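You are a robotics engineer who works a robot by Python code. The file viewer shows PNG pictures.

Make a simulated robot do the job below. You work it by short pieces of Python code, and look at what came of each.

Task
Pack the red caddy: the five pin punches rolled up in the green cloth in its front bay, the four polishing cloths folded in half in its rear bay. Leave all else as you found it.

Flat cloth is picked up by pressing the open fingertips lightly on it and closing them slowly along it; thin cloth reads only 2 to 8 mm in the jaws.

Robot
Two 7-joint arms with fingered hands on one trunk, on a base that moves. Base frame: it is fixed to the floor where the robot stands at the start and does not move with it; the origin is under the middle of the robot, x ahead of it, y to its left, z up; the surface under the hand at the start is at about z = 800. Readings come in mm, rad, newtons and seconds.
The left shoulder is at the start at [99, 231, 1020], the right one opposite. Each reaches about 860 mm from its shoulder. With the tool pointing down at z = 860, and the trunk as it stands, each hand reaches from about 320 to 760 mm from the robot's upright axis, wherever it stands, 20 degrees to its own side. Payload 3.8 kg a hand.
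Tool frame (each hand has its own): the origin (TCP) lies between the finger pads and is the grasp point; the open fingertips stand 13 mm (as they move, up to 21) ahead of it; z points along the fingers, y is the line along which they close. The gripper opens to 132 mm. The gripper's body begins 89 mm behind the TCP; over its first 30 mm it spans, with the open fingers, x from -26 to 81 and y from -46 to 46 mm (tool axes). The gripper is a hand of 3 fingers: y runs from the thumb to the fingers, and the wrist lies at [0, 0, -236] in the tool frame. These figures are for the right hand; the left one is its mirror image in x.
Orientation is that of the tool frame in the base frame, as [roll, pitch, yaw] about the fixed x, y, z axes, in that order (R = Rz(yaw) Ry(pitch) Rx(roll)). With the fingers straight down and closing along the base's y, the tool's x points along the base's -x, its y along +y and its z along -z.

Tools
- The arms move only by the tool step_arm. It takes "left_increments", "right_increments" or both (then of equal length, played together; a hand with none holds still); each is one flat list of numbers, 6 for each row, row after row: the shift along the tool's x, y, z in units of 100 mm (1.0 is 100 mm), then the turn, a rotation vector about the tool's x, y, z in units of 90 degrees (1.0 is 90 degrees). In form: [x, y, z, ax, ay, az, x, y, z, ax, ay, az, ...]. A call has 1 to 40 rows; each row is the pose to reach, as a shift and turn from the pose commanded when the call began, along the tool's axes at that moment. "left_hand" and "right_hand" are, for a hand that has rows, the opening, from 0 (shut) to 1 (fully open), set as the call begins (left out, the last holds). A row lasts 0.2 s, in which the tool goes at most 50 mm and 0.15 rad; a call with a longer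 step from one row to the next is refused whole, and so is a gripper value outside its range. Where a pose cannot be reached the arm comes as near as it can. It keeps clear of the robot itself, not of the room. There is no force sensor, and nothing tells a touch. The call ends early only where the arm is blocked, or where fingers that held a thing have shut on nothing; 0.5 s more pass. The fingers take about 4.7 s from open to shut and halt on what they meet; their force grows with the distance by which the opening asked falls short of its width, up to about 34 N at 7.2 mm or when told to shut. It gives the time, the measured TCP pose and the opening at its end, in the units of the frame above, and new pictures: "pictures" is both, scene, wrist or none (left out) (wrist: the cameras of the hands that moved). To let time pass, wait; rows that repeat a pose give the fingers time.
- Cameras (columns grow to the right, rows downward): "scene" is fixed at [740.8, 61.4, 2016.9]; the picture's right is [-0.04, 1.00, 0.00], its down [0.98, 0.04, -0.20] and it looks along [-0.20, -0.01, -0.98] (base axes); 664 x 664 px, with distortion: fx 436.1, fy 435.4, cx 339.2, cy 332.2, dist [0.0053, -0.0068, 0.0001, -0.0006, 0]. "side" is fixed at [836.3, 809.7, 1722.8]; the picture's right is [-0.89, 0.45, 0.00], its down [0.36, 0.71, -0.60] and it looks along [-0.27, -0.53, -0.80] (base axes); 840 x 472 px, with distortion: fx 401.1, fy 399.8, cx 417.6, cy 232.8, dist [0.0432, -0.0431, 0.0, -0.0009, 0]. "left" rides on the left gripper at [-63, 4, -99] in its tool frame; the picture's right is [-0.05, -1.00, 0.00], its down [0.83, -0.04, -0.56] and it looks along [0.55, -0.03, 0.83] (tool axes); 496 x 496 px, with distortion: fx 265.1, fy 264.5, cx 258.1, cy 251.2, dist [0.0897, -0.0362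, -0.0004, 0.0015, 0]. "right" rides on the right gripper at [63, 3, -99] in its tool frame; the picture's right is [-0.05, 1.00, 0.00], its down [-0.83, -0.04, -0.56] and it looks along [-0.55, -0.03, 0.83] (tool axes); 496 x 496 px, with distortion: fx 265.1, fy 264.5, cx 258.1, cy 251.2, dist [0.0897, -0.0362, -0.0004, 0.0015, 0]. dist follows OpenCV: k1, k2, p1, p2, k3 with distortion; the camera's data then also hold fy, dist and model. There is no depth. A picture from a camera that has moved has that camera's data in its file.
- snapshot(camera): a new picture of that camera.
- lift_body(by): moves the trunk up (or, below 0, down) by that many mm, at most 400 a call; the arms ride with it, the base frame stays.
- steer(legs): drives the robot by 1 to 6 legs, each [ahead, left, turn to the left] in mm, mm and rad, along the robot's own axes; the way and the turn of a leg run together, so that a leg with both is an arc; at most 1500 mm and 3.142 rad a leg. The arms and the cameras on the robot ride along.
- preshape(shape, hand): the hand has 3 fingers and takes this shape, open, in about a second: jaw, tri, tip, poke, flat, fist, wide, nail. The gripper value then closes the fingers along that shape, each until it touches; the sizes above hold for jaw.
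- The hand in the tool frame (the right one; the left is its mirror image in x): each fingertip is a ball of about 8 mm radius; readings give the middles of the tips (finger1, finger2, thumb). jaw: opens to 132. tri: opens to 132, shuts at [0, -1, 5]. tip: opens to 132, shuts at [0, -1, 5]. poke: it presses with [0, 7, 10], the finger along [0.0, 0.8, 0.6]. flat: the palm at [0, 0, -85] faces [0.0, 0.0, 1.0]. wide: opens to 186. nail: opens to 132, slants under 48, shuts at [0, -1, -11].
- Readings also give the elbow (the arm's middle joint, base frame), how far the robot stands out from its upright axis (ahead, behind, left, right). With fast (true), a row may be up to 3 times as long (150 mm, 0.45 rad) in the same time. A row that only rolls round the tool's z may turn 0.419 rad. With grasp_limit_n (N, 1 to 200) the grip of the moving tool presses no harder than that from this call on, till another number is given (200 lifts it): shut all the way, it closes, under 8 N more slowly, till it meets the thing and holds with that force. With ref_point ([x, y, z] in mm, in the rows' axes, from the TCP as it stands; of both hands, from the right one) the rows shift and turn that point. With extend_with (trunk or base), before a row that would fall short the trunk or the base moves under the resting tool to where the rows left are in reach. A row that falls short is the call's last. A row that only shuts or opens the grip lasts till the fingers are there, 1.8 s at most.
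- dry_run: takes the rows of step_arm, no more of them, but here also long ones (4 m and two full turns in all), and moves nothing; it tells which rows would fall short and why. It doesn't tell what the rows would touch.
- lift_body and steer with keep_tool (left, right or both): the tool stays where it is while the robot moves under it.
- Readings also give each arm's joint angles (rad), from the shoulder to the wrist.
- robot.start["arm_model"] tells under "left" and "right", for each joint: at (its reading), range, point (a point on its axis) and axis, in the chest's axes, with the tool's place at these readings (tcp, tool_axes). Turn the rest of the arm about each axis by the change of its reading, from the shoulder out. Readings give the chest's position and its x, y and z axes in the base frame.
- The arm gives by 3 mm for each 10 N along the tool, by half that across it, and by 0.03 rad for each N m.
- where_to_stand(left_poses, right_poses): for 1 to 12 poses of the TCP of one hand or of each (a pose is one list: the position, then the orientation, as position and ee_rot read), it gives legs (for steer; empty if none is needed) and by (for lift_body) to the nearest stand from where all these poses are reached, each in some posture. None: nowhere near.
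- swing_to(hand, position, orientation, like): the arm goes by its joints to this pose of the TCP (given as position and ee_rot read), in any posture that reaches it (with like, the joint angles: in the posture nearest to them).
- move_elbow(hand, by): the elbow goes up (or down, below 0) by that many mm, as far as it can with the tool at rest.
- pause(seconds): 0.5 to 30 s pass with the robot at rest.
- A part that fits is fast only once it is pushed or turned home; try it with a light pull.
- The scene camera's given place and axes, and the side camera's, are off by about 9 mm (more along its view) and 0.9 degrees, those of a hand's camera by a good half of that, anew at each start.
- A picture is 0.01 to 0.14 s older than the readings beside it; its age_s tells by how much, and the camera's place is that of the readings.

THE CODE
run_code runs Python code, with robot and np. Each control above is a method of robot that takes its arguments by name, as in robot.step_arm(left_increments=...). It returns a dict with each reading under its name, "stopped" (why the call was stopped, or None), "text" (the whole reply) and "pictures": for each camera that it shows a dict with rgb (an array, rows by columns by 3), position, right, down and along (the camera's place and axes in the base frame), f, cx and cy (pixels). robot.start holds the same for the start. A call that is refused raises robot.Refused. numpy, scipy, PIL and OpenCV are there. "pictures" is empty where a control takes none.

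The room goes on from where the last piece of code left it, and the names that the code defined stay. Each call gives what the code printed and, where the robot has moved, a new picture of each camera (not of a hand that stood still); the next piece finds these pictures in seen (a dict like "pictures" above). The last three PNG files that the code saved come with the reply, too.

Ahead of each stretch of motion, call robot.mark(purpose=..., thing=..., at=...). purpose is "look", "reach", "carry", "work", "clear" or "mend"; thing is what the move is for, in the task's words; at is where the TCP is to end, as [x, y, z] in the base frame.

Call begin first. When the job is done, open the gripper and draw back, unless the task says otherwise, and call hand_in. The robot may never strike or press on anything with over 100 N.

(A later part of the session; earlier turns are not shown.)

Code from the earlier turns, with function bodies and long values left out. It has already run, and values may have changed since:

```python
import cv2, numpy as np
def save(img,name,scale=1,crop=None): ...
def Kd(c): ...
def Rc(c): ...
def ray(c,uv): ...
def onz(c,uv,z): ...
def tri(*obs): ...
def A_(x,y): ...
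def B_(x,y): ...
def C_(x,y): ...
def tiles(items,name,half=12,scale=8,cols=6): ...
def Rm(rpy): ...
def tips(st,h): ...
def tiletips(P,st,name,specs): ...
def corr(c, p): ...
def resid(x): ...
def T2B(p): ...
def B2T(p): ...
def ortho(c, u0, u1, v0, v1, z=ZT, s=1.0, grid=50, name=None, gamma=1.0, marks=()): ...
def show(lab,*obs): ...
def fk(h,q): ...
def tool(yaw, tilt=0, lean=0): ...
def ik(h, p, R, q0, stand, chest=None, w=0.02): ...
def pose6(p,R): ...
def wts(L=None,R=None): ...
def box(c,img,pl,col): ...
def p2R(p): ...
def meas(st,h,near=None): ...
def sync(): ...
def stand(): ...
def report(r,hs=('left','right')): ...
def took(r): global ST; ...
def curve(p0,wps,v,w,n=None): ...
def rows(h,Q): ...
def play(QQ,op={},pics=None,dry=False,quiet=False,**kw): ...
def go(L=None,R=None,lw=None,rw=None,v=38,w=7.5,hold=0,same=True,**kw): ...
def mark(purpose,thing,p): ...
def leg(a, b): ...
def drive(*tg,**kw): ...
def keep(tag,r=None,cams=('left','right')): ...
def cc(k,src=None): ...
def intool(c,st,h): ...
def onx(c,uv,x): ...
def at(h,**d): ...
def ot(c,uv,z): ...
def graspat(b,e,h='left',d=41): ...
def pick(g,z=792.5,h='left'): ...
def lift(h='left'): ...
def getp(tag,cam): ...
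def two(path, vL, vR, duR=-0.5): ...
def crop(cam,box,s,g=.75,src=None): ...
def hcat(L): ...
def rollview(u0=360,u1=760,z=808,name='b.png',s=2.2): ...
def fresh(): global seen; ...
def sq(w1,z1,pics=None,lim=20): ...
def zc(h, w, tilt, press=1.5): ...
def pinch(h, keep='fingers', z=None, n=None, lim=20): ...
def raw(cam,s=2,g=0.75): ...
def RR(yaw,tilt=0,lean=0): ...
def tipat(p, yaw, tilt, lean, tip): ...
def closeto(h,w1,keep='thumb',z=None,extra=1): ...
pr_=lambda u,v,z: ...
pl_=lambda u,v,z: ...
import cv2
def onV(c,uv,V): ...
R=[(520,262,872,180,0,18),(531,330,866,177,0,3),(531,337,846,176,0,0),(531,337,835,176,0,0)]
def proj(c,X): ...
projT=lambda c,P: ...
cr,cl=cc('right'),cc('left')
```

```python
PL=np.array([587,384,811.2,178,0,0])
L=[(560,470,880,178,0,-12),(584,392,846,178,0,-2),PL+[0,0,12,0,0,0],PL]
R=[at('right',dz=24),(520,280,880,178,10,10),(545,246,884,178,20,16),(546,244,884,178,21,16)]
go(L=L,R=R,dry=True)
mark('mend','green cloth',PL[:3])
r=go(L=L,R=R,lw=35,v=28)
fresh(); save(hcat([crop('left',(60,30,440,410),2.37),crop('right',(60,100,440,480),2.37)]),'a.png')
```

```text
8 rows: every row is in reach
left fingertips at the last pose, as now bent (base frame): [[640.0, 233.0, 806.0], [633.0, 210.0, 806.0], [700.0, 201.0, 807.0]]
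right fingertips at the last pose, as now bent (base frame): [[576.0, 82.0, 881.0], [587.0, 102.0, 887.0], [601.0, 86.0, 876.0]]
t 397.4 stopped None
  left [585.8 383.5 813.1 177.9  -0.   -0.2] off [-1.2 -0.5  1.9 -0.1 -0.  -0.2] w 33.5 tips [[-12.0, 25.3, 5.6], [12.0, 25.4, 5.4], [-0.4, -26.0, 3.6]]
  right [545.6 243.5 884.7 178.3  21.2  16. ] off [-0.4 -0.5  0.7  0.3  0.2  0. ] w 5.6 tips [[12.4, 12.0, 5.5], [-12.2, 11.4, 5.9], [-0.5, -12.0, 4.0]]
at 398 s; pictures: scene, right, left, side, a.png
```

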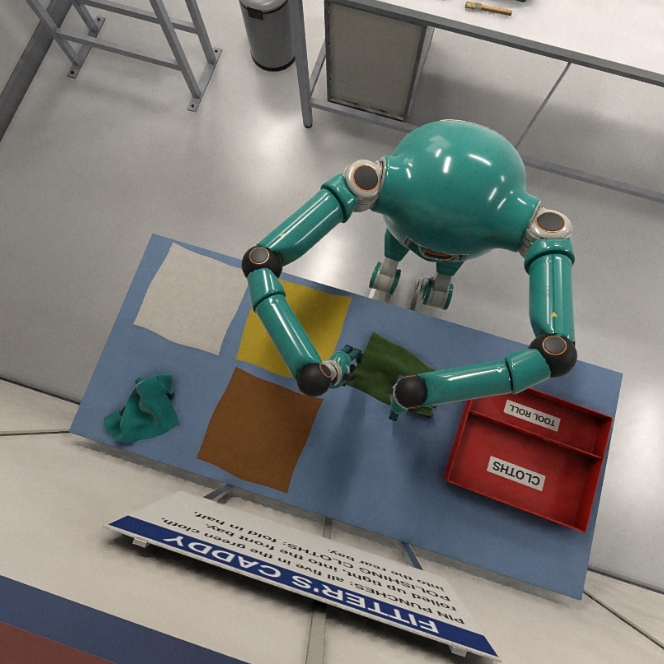

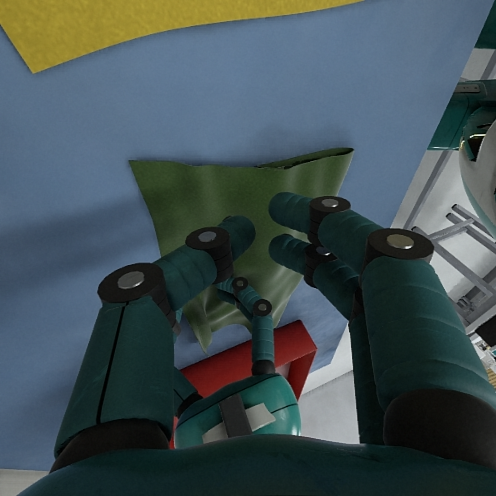

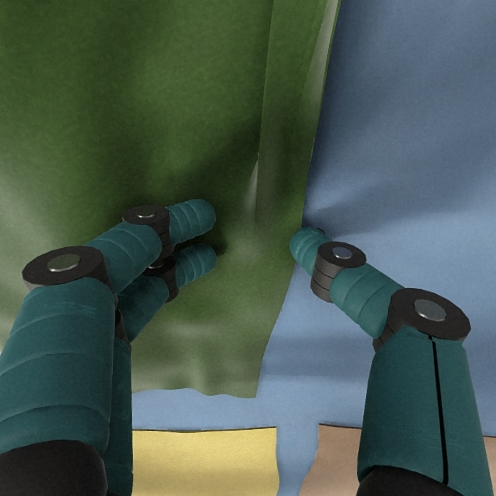

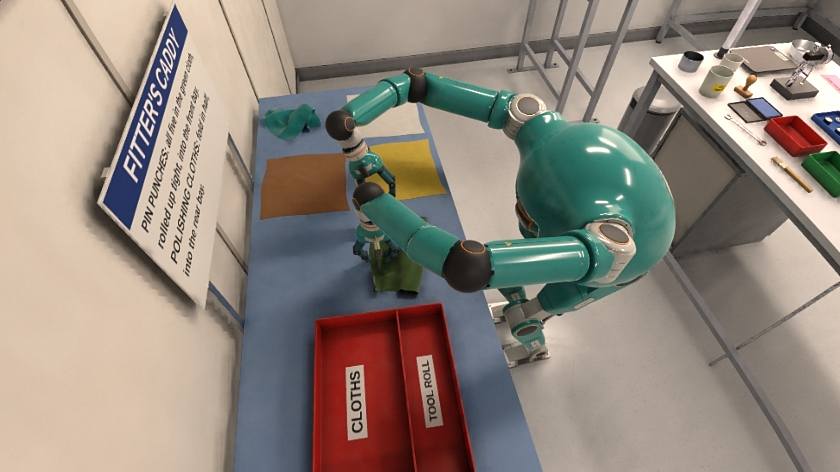

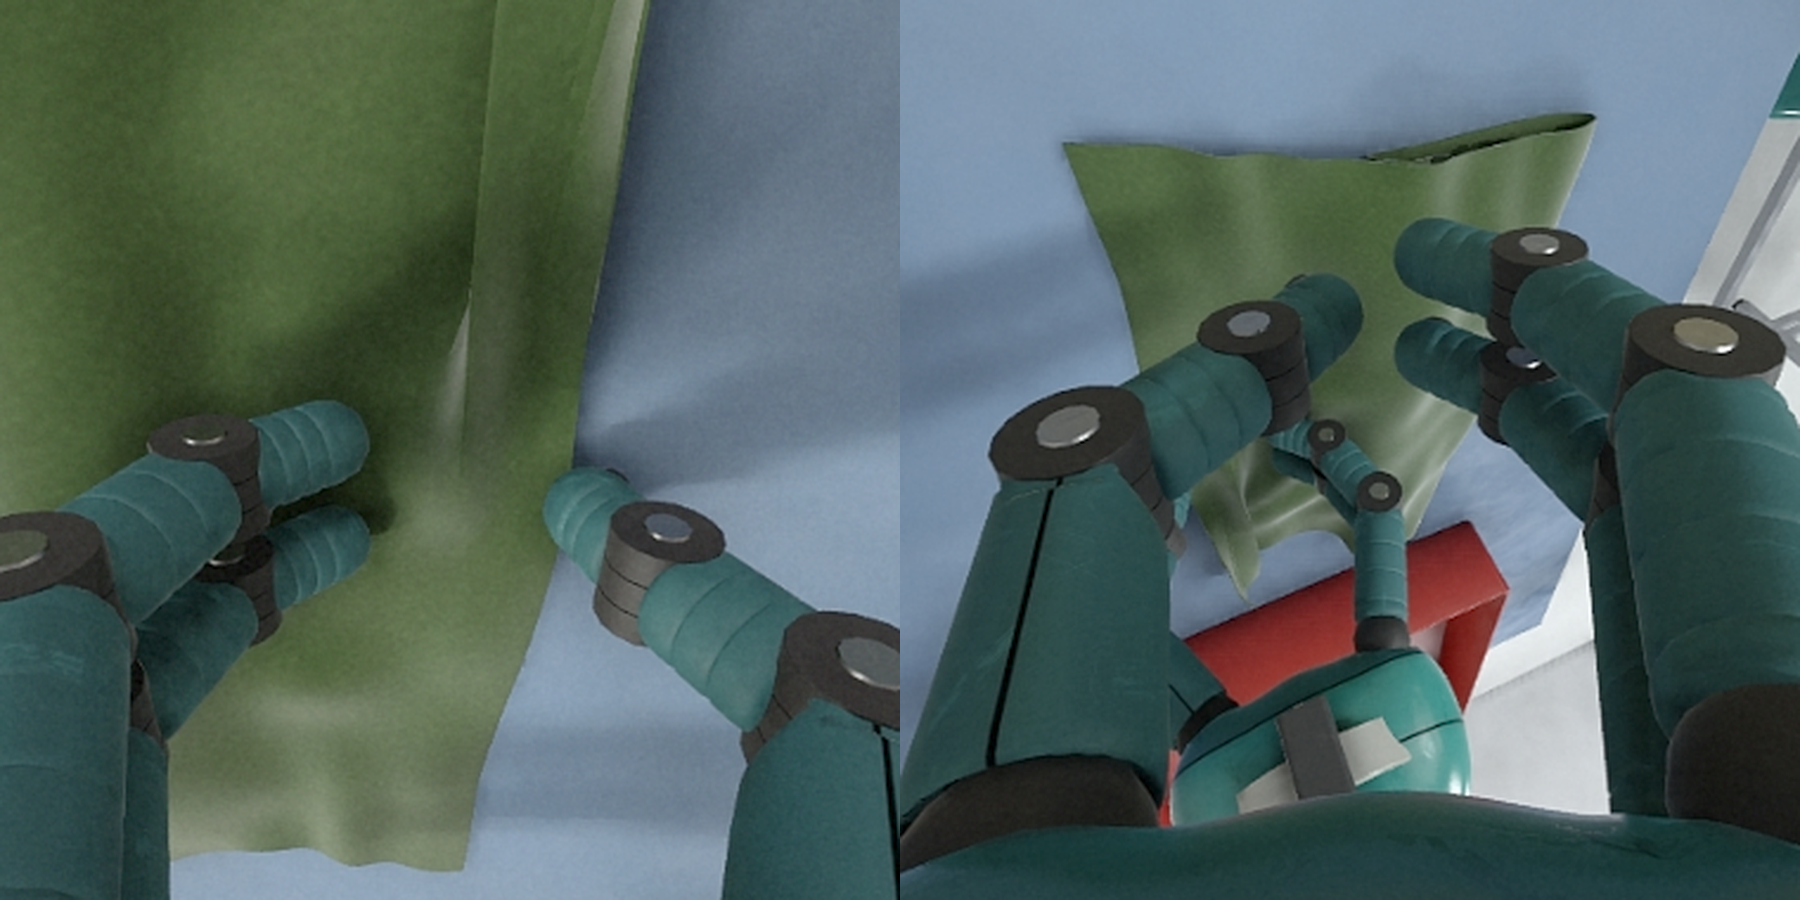

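```python
mark('mend','green cloth',(432,384,912))
r=play({'left':pinch('left','fingers',z=811.4)},{'left':0},grasp_limit_n=25)
L=[at('left',du=-4,dz=22),(520,386,895,176,-6,-4),(462,388,922,174,-12,-8),(425,390,915,174,-16,-10)]
go(L=L,dry=True)
r=go(L=L,v=26)
fresh(); save(hcat([crop('left',(60,30,440,410),2.37),crop('right',(60,60,440,440),2.37)]),'a.png'); rollview(380,620)
```

```text
t 399.6 stopped None
  left [568.7 384.1 813.4 177.8  -0.2  -0.1] off [-1.6 -0.4  2.  -0.2 -0.2 -0.1] w 0.0 tips [[-11.8, 5.5, 5.8], [12.3, 4.3, 5.7], [0.7, -9.0, 4.6]]
8 rows: every row is in reach
left fingertips at the last pose, as now bent (base frame): [[514.0, 273.0, 906.0], [506.0, 250.0, 910.0], [523.0, 257.0, 913.0]]
t 402.4 stopped None
  left [423.9 390.  914.4 173.9 -15.7 -10. ] off [-1.1  0.  -0.6 -0.1  0.3 -0. ] w 0.0 tips [[-11.8, 4.2, 4.6], [12.2, 3.2, 4.9], [-0.1, -6.3, 4.7]]
at 403 s; pictures: scene, left, side, a.png, b.png
```

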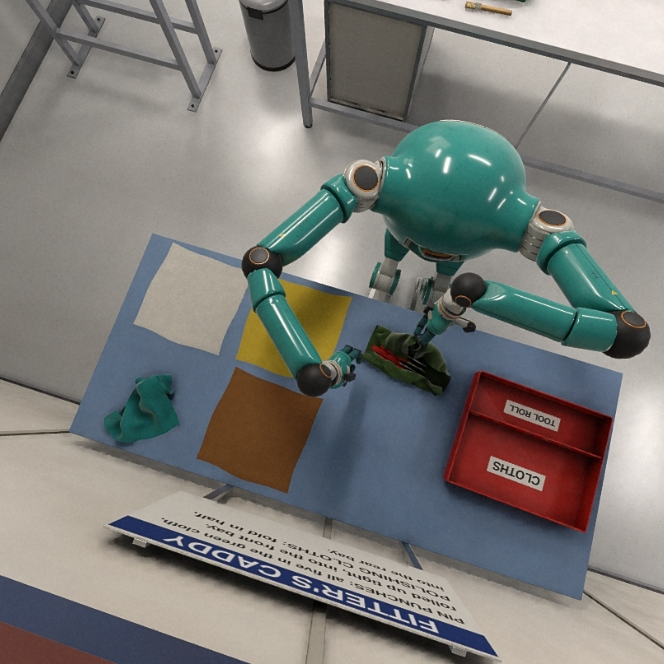

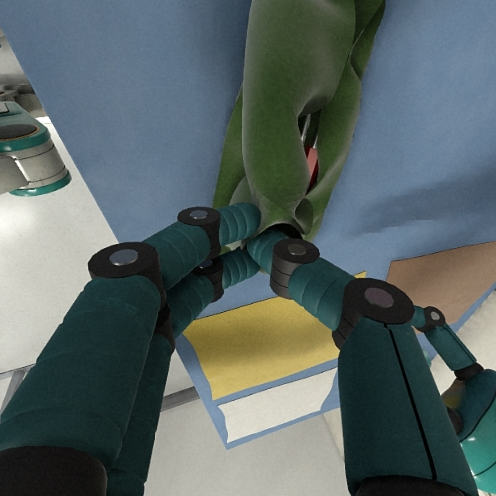

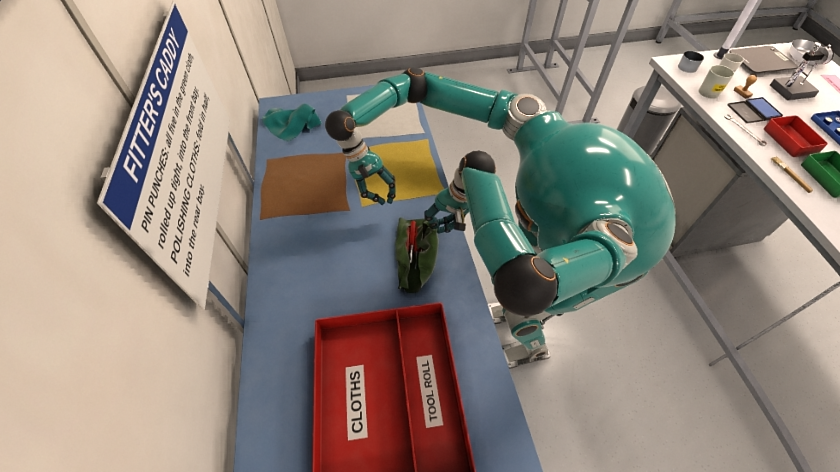

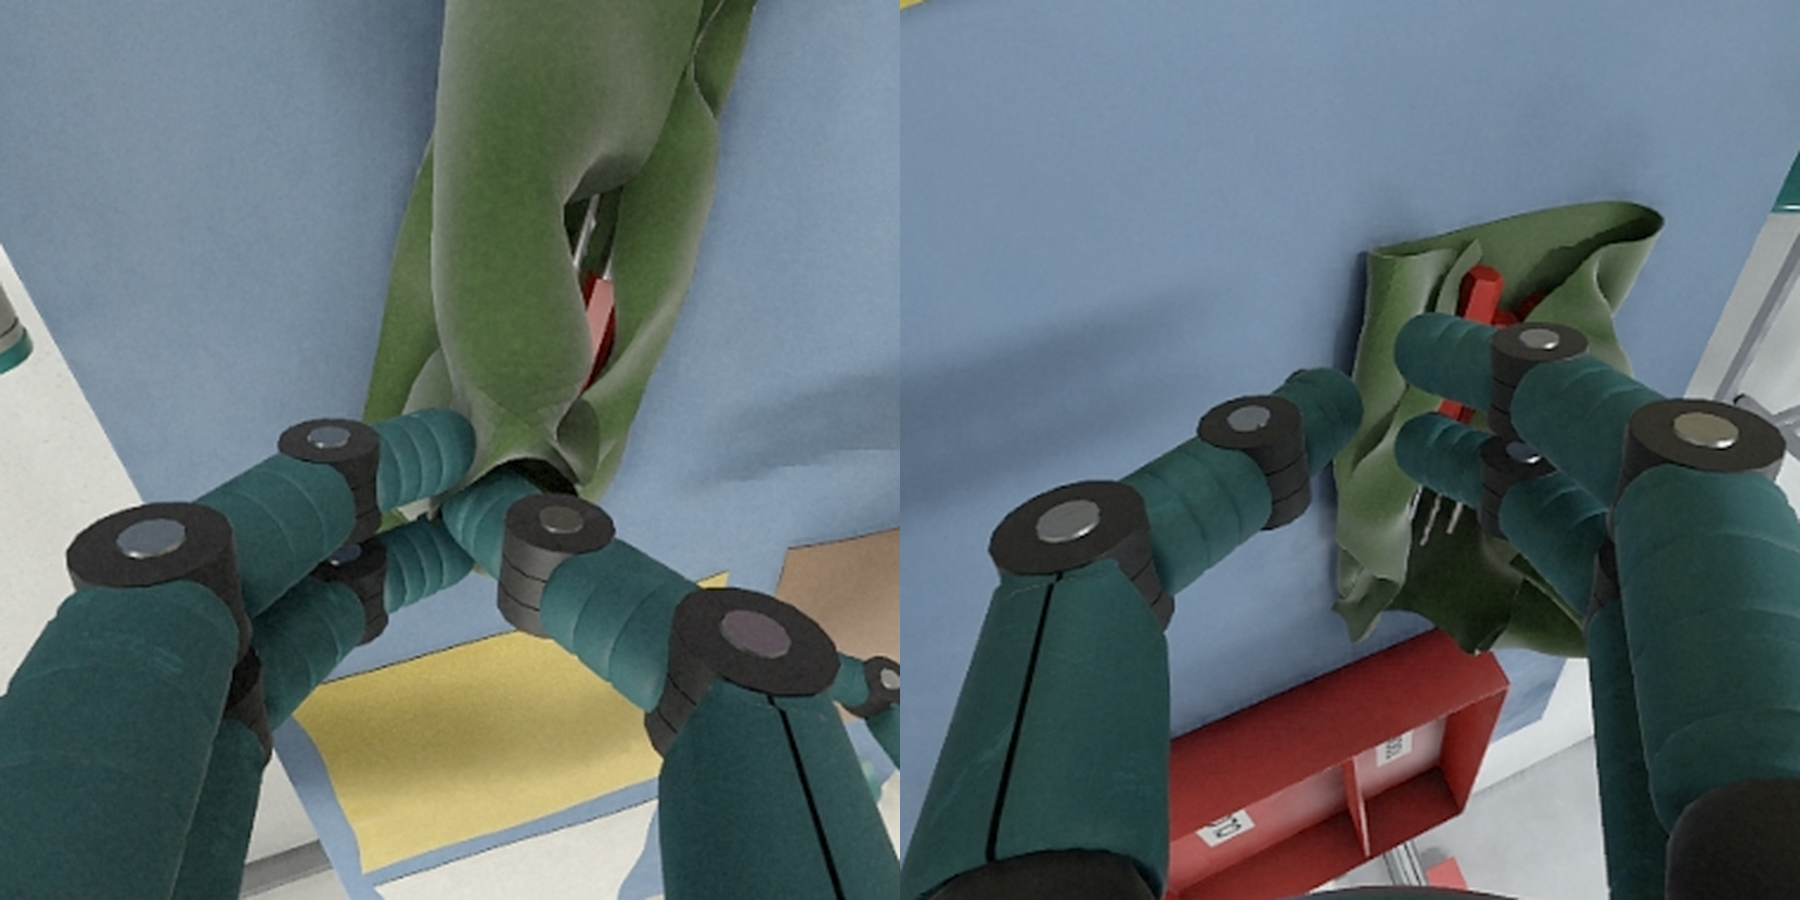

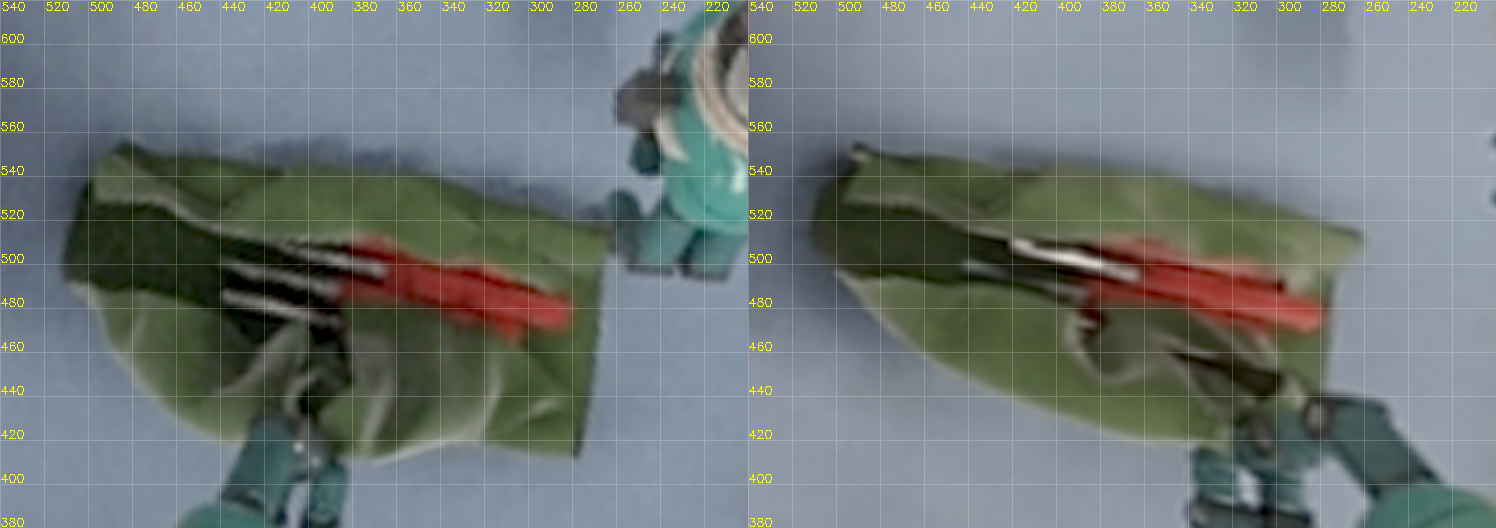

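```python
TR=[0,-9,4.0]
pr_=lambda u,v,z: tipat((u,v,z),168,28,4,TR)
R=[pr_(560,300,858),pr_(556,332,842)]
go(R=R,dry=True)
mark('mend','green cloth',R[-1][:3])
r=go(R=R,rw=0,v=26,grasp_limit_n=8)
fresh(); cr=cc('right'); save(hcat([crop('right',(150,30,450,430),2.25,g=.65),ortho(cr,440,620,250,430,z=808,s=5,grid=20,gamma=.6)]),'a.png')
```

```text
6 rows: every row is in reach
right fingertips at the last pose, as now bent (base frame): [[603.0, 168.0, 860.0], [615.0, 189.0, 858.0], [627.0, 168.0, 849.0]]
t 408.1 stopped None
  right [550.7 333.4 857.3 168.   27.9   4. ] off [ 0.5 -0.2 -0.5  0.  -0.1 -0. ] w 0.0 tips [[11.7, 5.3, 5.4], [-11.6, 3.4, 5.1], [-0.3, -4.5, 3.9]]
at 409 s; pictures: scene, right, side, a.png
```

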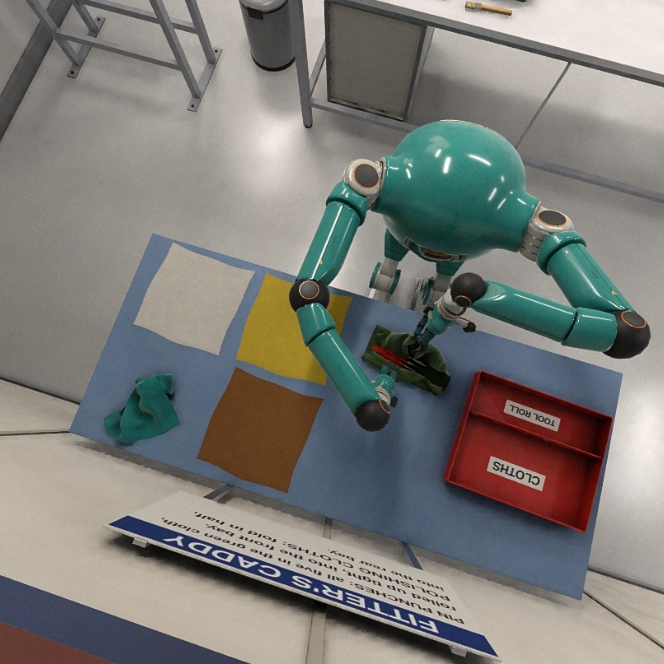

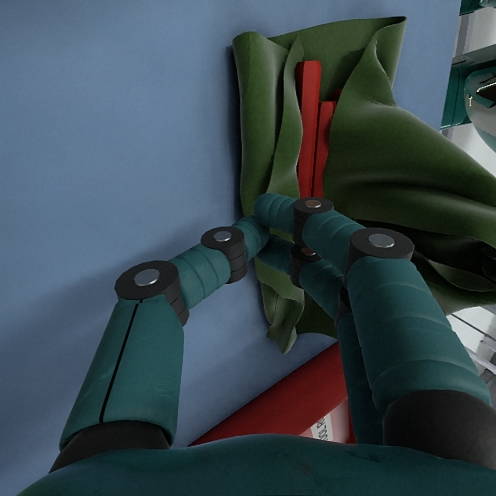

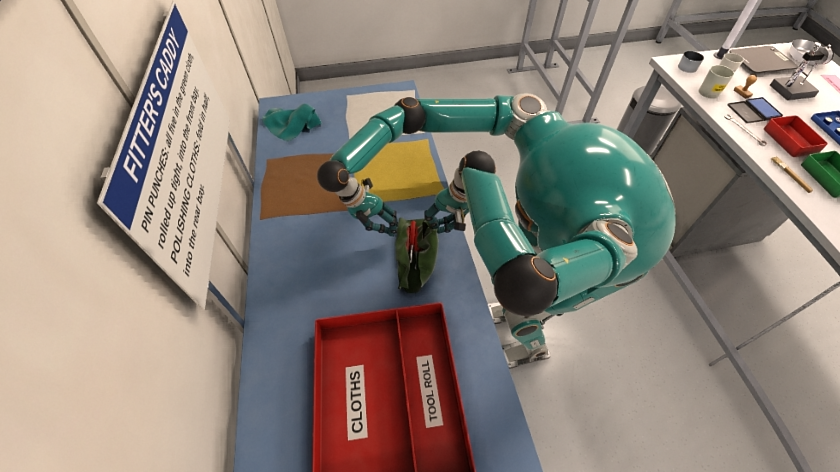

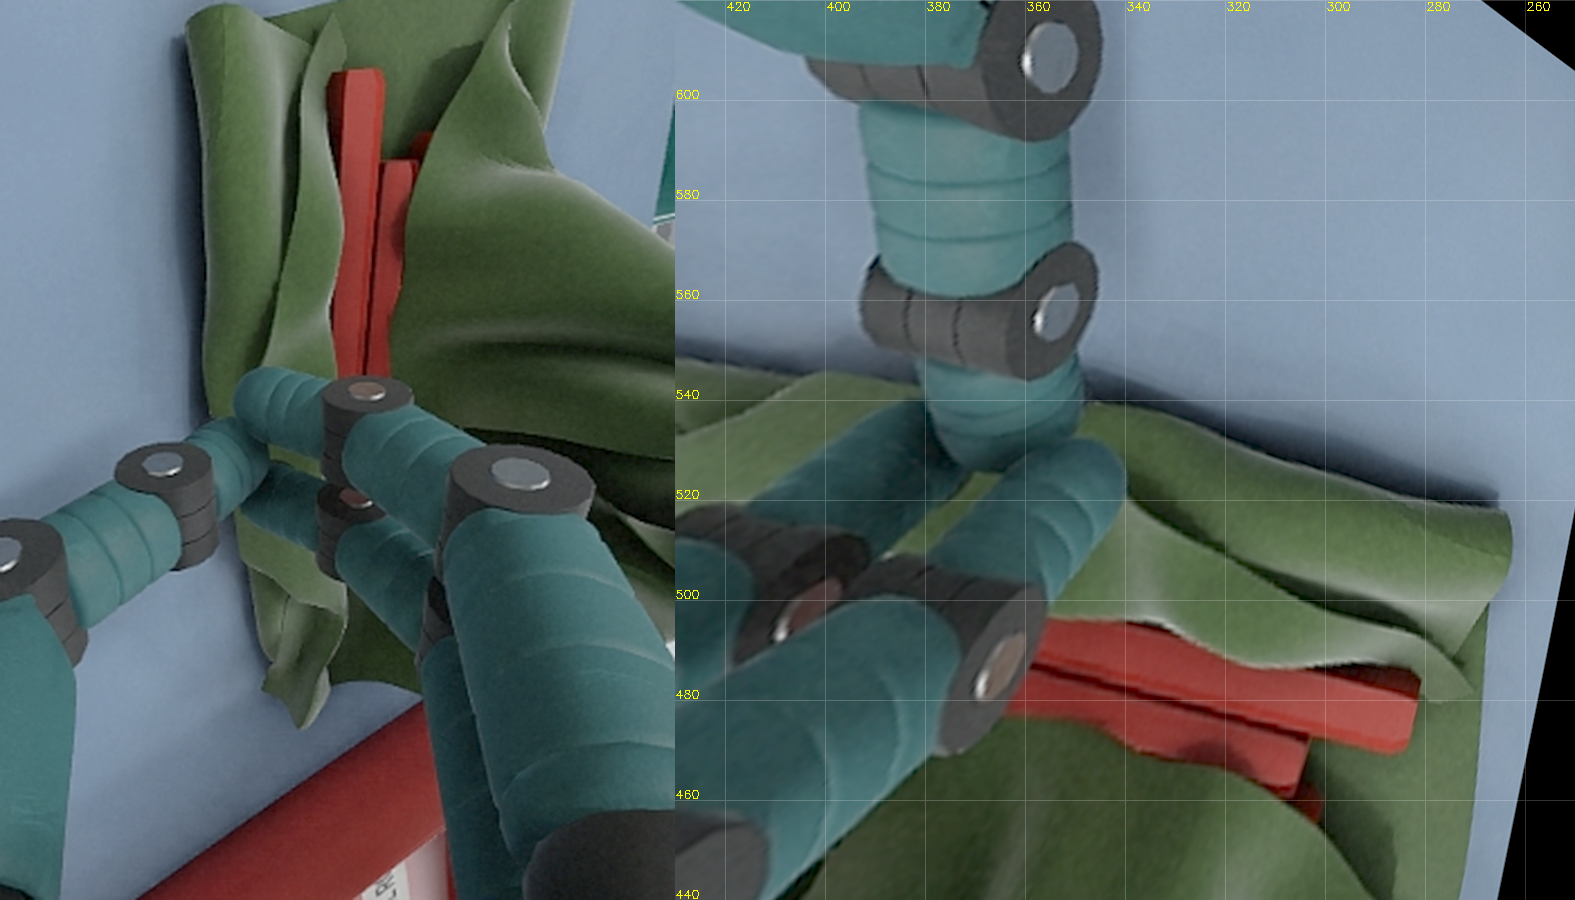

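```python
def avgimg(cam,n=5): return np.mean([robot.snapshot(camera=cam)['pictures'][cam]['rgb'].astype(float) for _ in range(n)],0)
def zoom(im,box,S,top=160.,g=.7):
    big=cv2.resize(im[box[1]:box[3],box[0]:box[2]],None,fx=S,fy=S,interpolation=cv2.INTER_CUBIC)
    return np.clip(255*(np.clip(big,0,255)/top)**g,0,255).astype(np.uint8)
A=avgimg('right')
save(hcat([zoom(A,(225,10,345,130),8),zoom(A,(235,250,335,370),8)]),'a.png')
cs,cd=cc('scene'),cc('side')
save(hcat([ortho(cs,440,580,250,520,z=812,s=3.3,grid=20,gamma=.6),ortho(cd,440,580,250,520,z=812,s=3.3,grid=20,gamma=.6)]),'b.png')
```

```text
at 413 s; pictures: a.png, b.png
```

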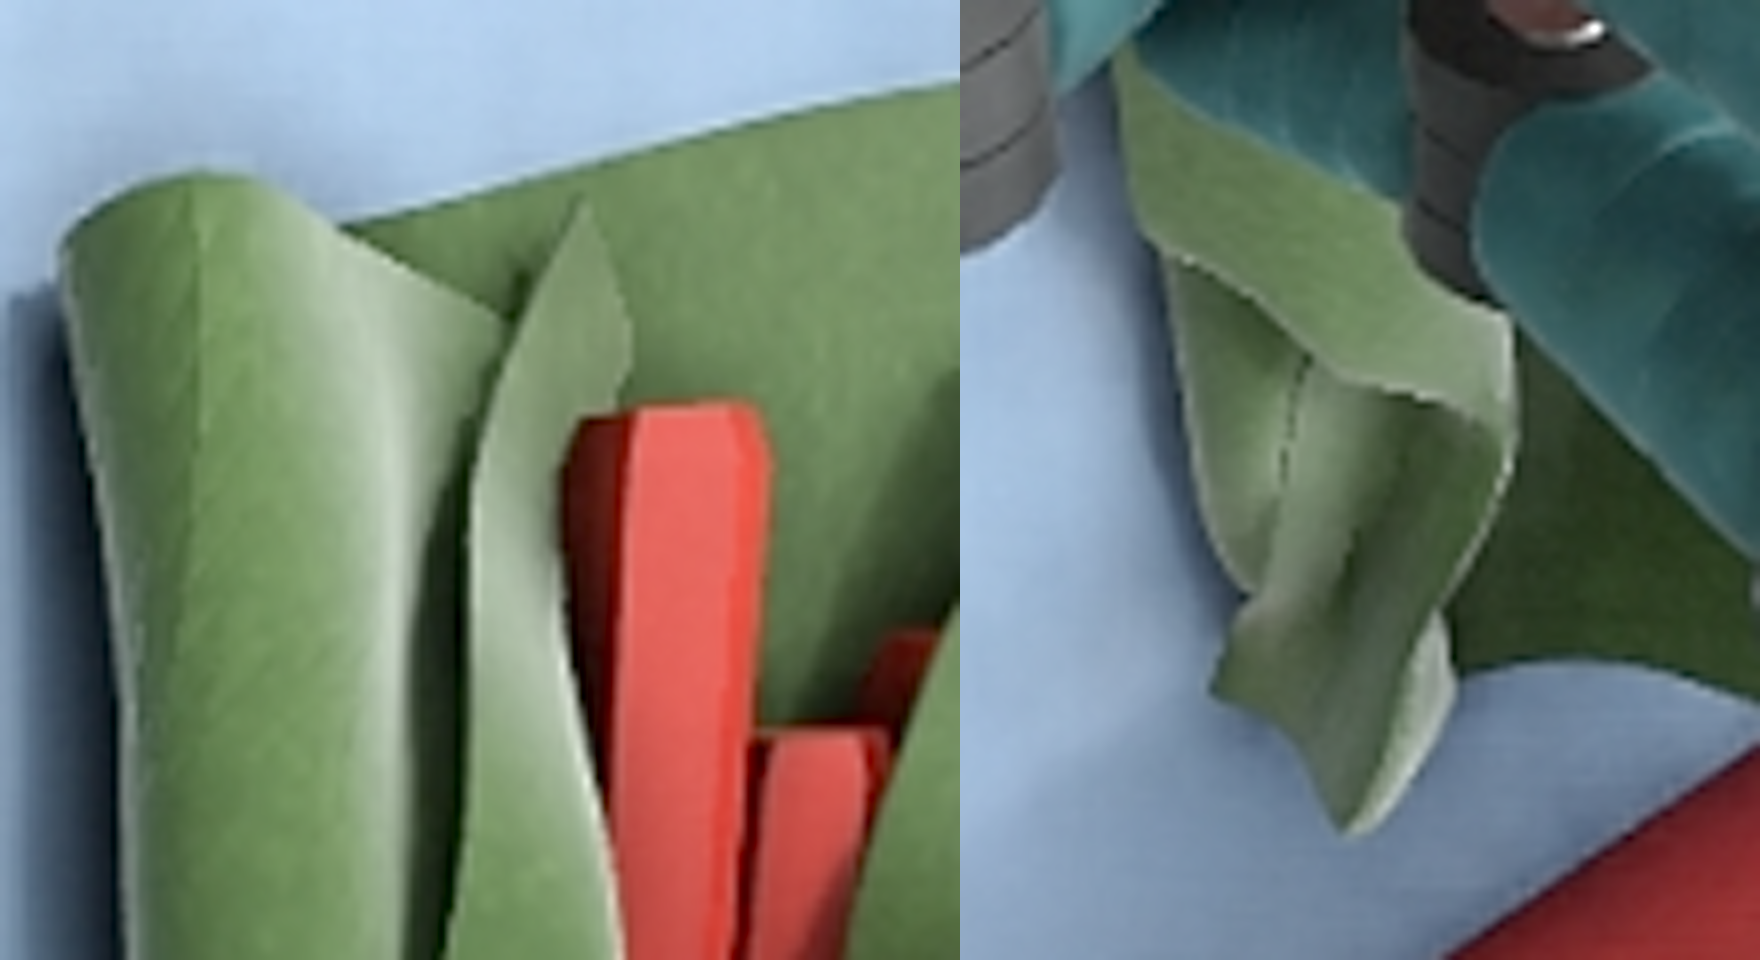

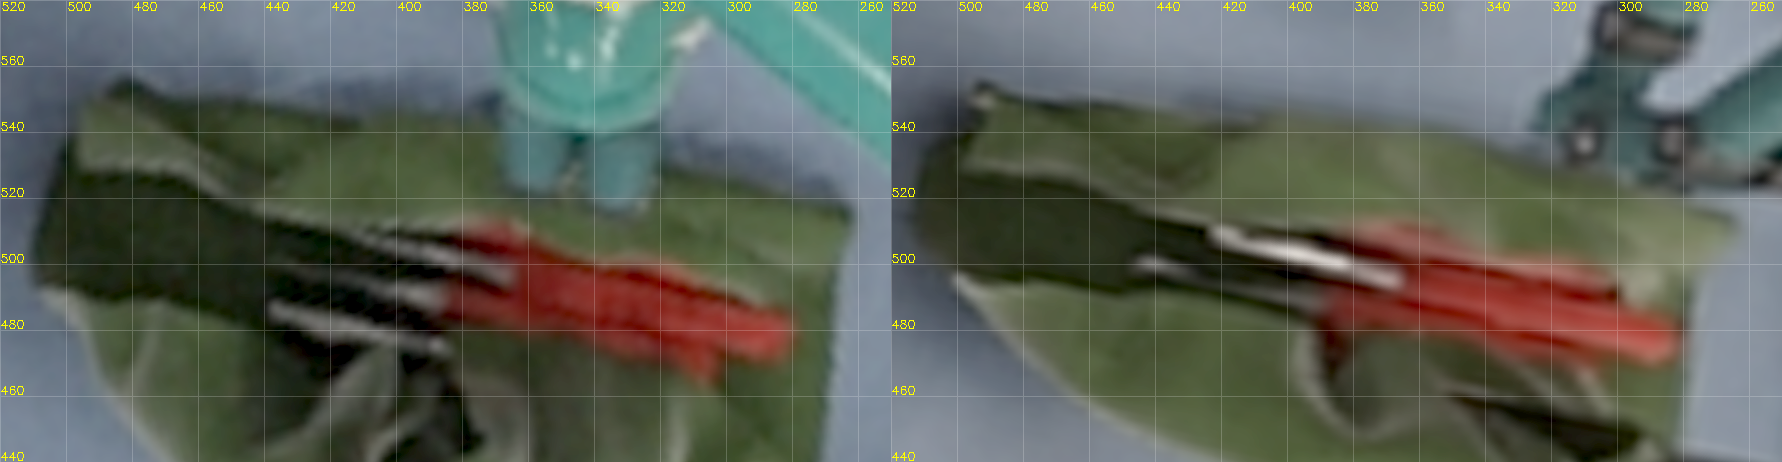

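```python
TR=[-0.3,-4.5,3.9]
pr_=lambda u,v,z: tipat((u,v,z),168,24,3,TR)
R=[pr_(548,335,824),pr_(536,338,818.5),pr_(510,343,818.5),pr_(474,351,818.5)]
L=[(400,394,904,174,-18,-10),(390,396,896,174,-20,-10)]
go(L=L,R=R,dry=True)
mark('mend','green cloth',R[-1][:3])
r=go(L=L,R=R,v=14)
fresh(); cr=cc('right'); save(hcat([crop('right',(100,0,450,400),2.25,g=.65),crop('left',(100,0,450,400),2.25,g=.65)]),'a.png')
cs,cd=cc('scene'),cc('side')
save(hcat([ortho(cs,400,580,250,520,z=812,s=3.3,grid=20,gamma=.6),ortho(cd,400,580,250,520,z=812,s=3.3,grid=20,gamma=.6)]),'b.png')
```

```text
5 rows: every row is in reach
left fingertips at the last pose, as now bent (base frame): [[484.0, 287.0, 888.0], [475.0, 265.0, 892.0], [488.0, 273.0, 894.0]]
right fingertips at the last pose, as now bent (base frame): [[538.0, 204.0, 830.0], [550.0, 224.0, 829.0], [552.0, 210.0, 826.0]]
t 418.0 stopped None
  left [388.4 395.9 895.9 174.1 -19.9 -10.1] off [-1.6 -0.1 -0.1  0.1  0.1 -0.1] w 0.0 tips [[-11.8, 4.2, 4.6], [12.2, 3.2, 4.9], [-0.1, -6.3, 4.7]]
  right [471.8 351.4 832.4 168.2  24.1   3. ] off [ 0.3 -0.   0.5  0.2  0.1  0. ] w 0.0 tips [[11.5, 3.3, 3.9], [-11.6, 3.4, 5.1], [-0.2, -2.6, 2.8]]
at 419 s; pictures: scene, right, left, side, a.png, b.png
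```

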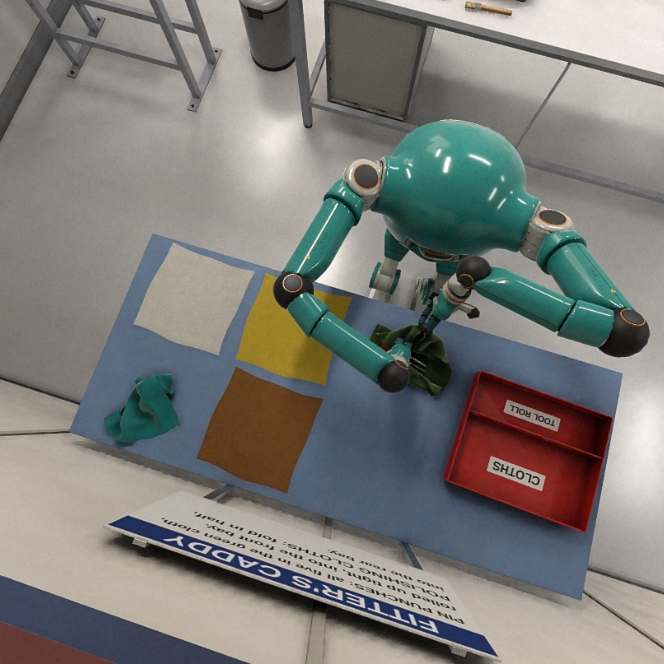

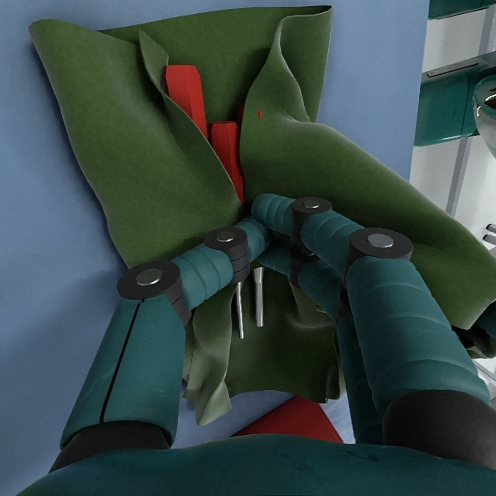

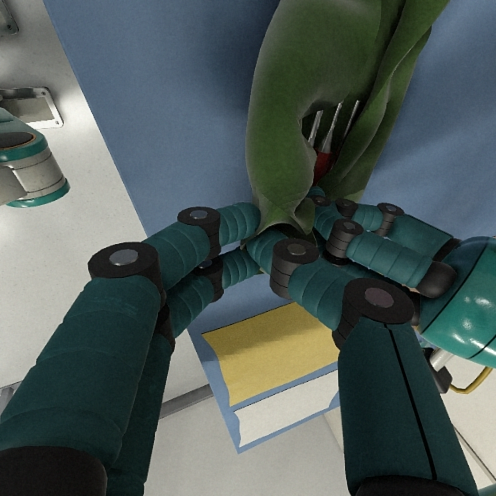

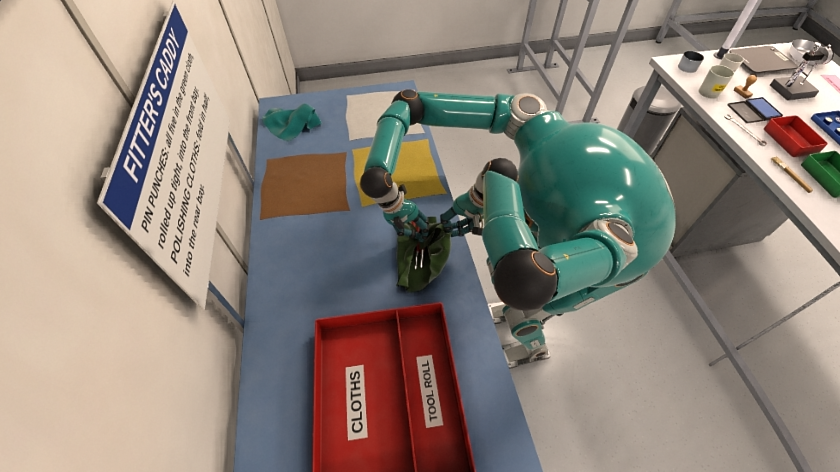

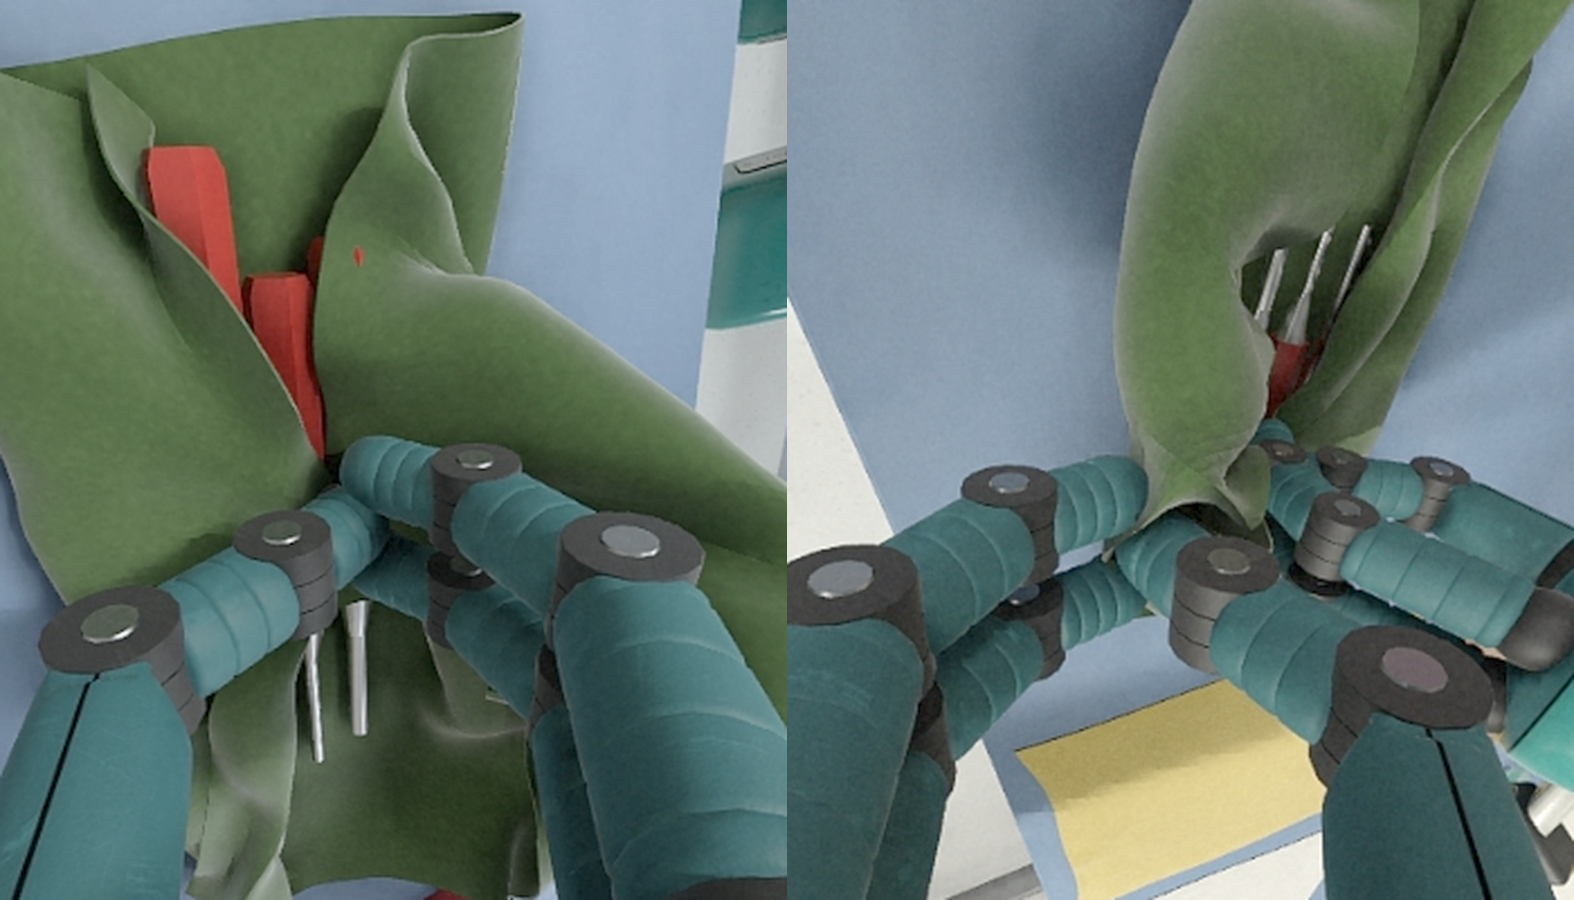

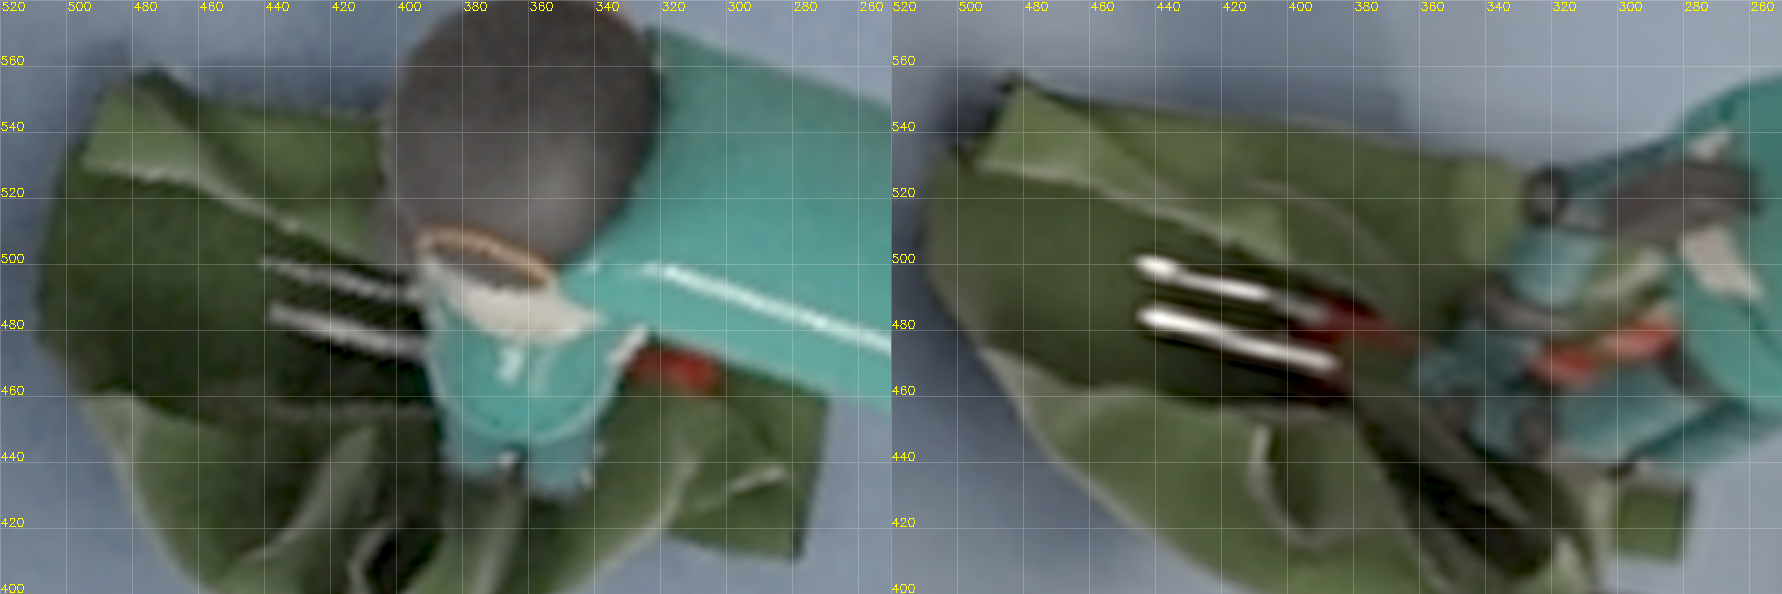

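```python
mark('clear','green cloth',(490,250,885))
R=[at('right',dz=18,du=6),(490,290,875,172,16,10),(470,238,885,176,8,14)]
L=[(420,388,922,174,-14,-8),(442,378,936,174,-10,-8)]
r=go(L=L,R=R,rw=36,v=24,grasp_limit_n=25)
fresh(); cr=cc('right'); save(hcat([crop('right',(80,80,430,480),2.25,g=.65),crop('left',(100,0,450,400),2.25,g=.65)]),'a.png')
cs,cd=cc('scene'),cc('side')
save(hcat([ortho(cs,380,580,250,520,z=812,s=3.3,grid=20,gamma=.6),ortho(cd,380,580,250,520,z=812,s=3.3,grid=20,gamma=.6)]),'b.png')
```

```text
t 421.5 stopped None
  left [441.  378.  936.  173.8 -10.1  -8.3] off [-1.  -0.   0.  -0.2 -0.1 -0.3] w 0.0 tips [[-11.8, 4.2, 4.6], [12.2, 3.2, 4.9], [-0.1, -6.3, 4.7]]
  right [469.4 237.5 885.4 176.2   8.1  13.9] off [-0.6 -0.5  0.4  0.2  0.1 -0.1] w 35.6 tips [[11.7, 25.9, 4.9], [-12.7, 25.2, 5.0], [0.0, -27.2, 4.5]]
at 423 s; pictures: scene, right, left, side, a.png, b.png
```

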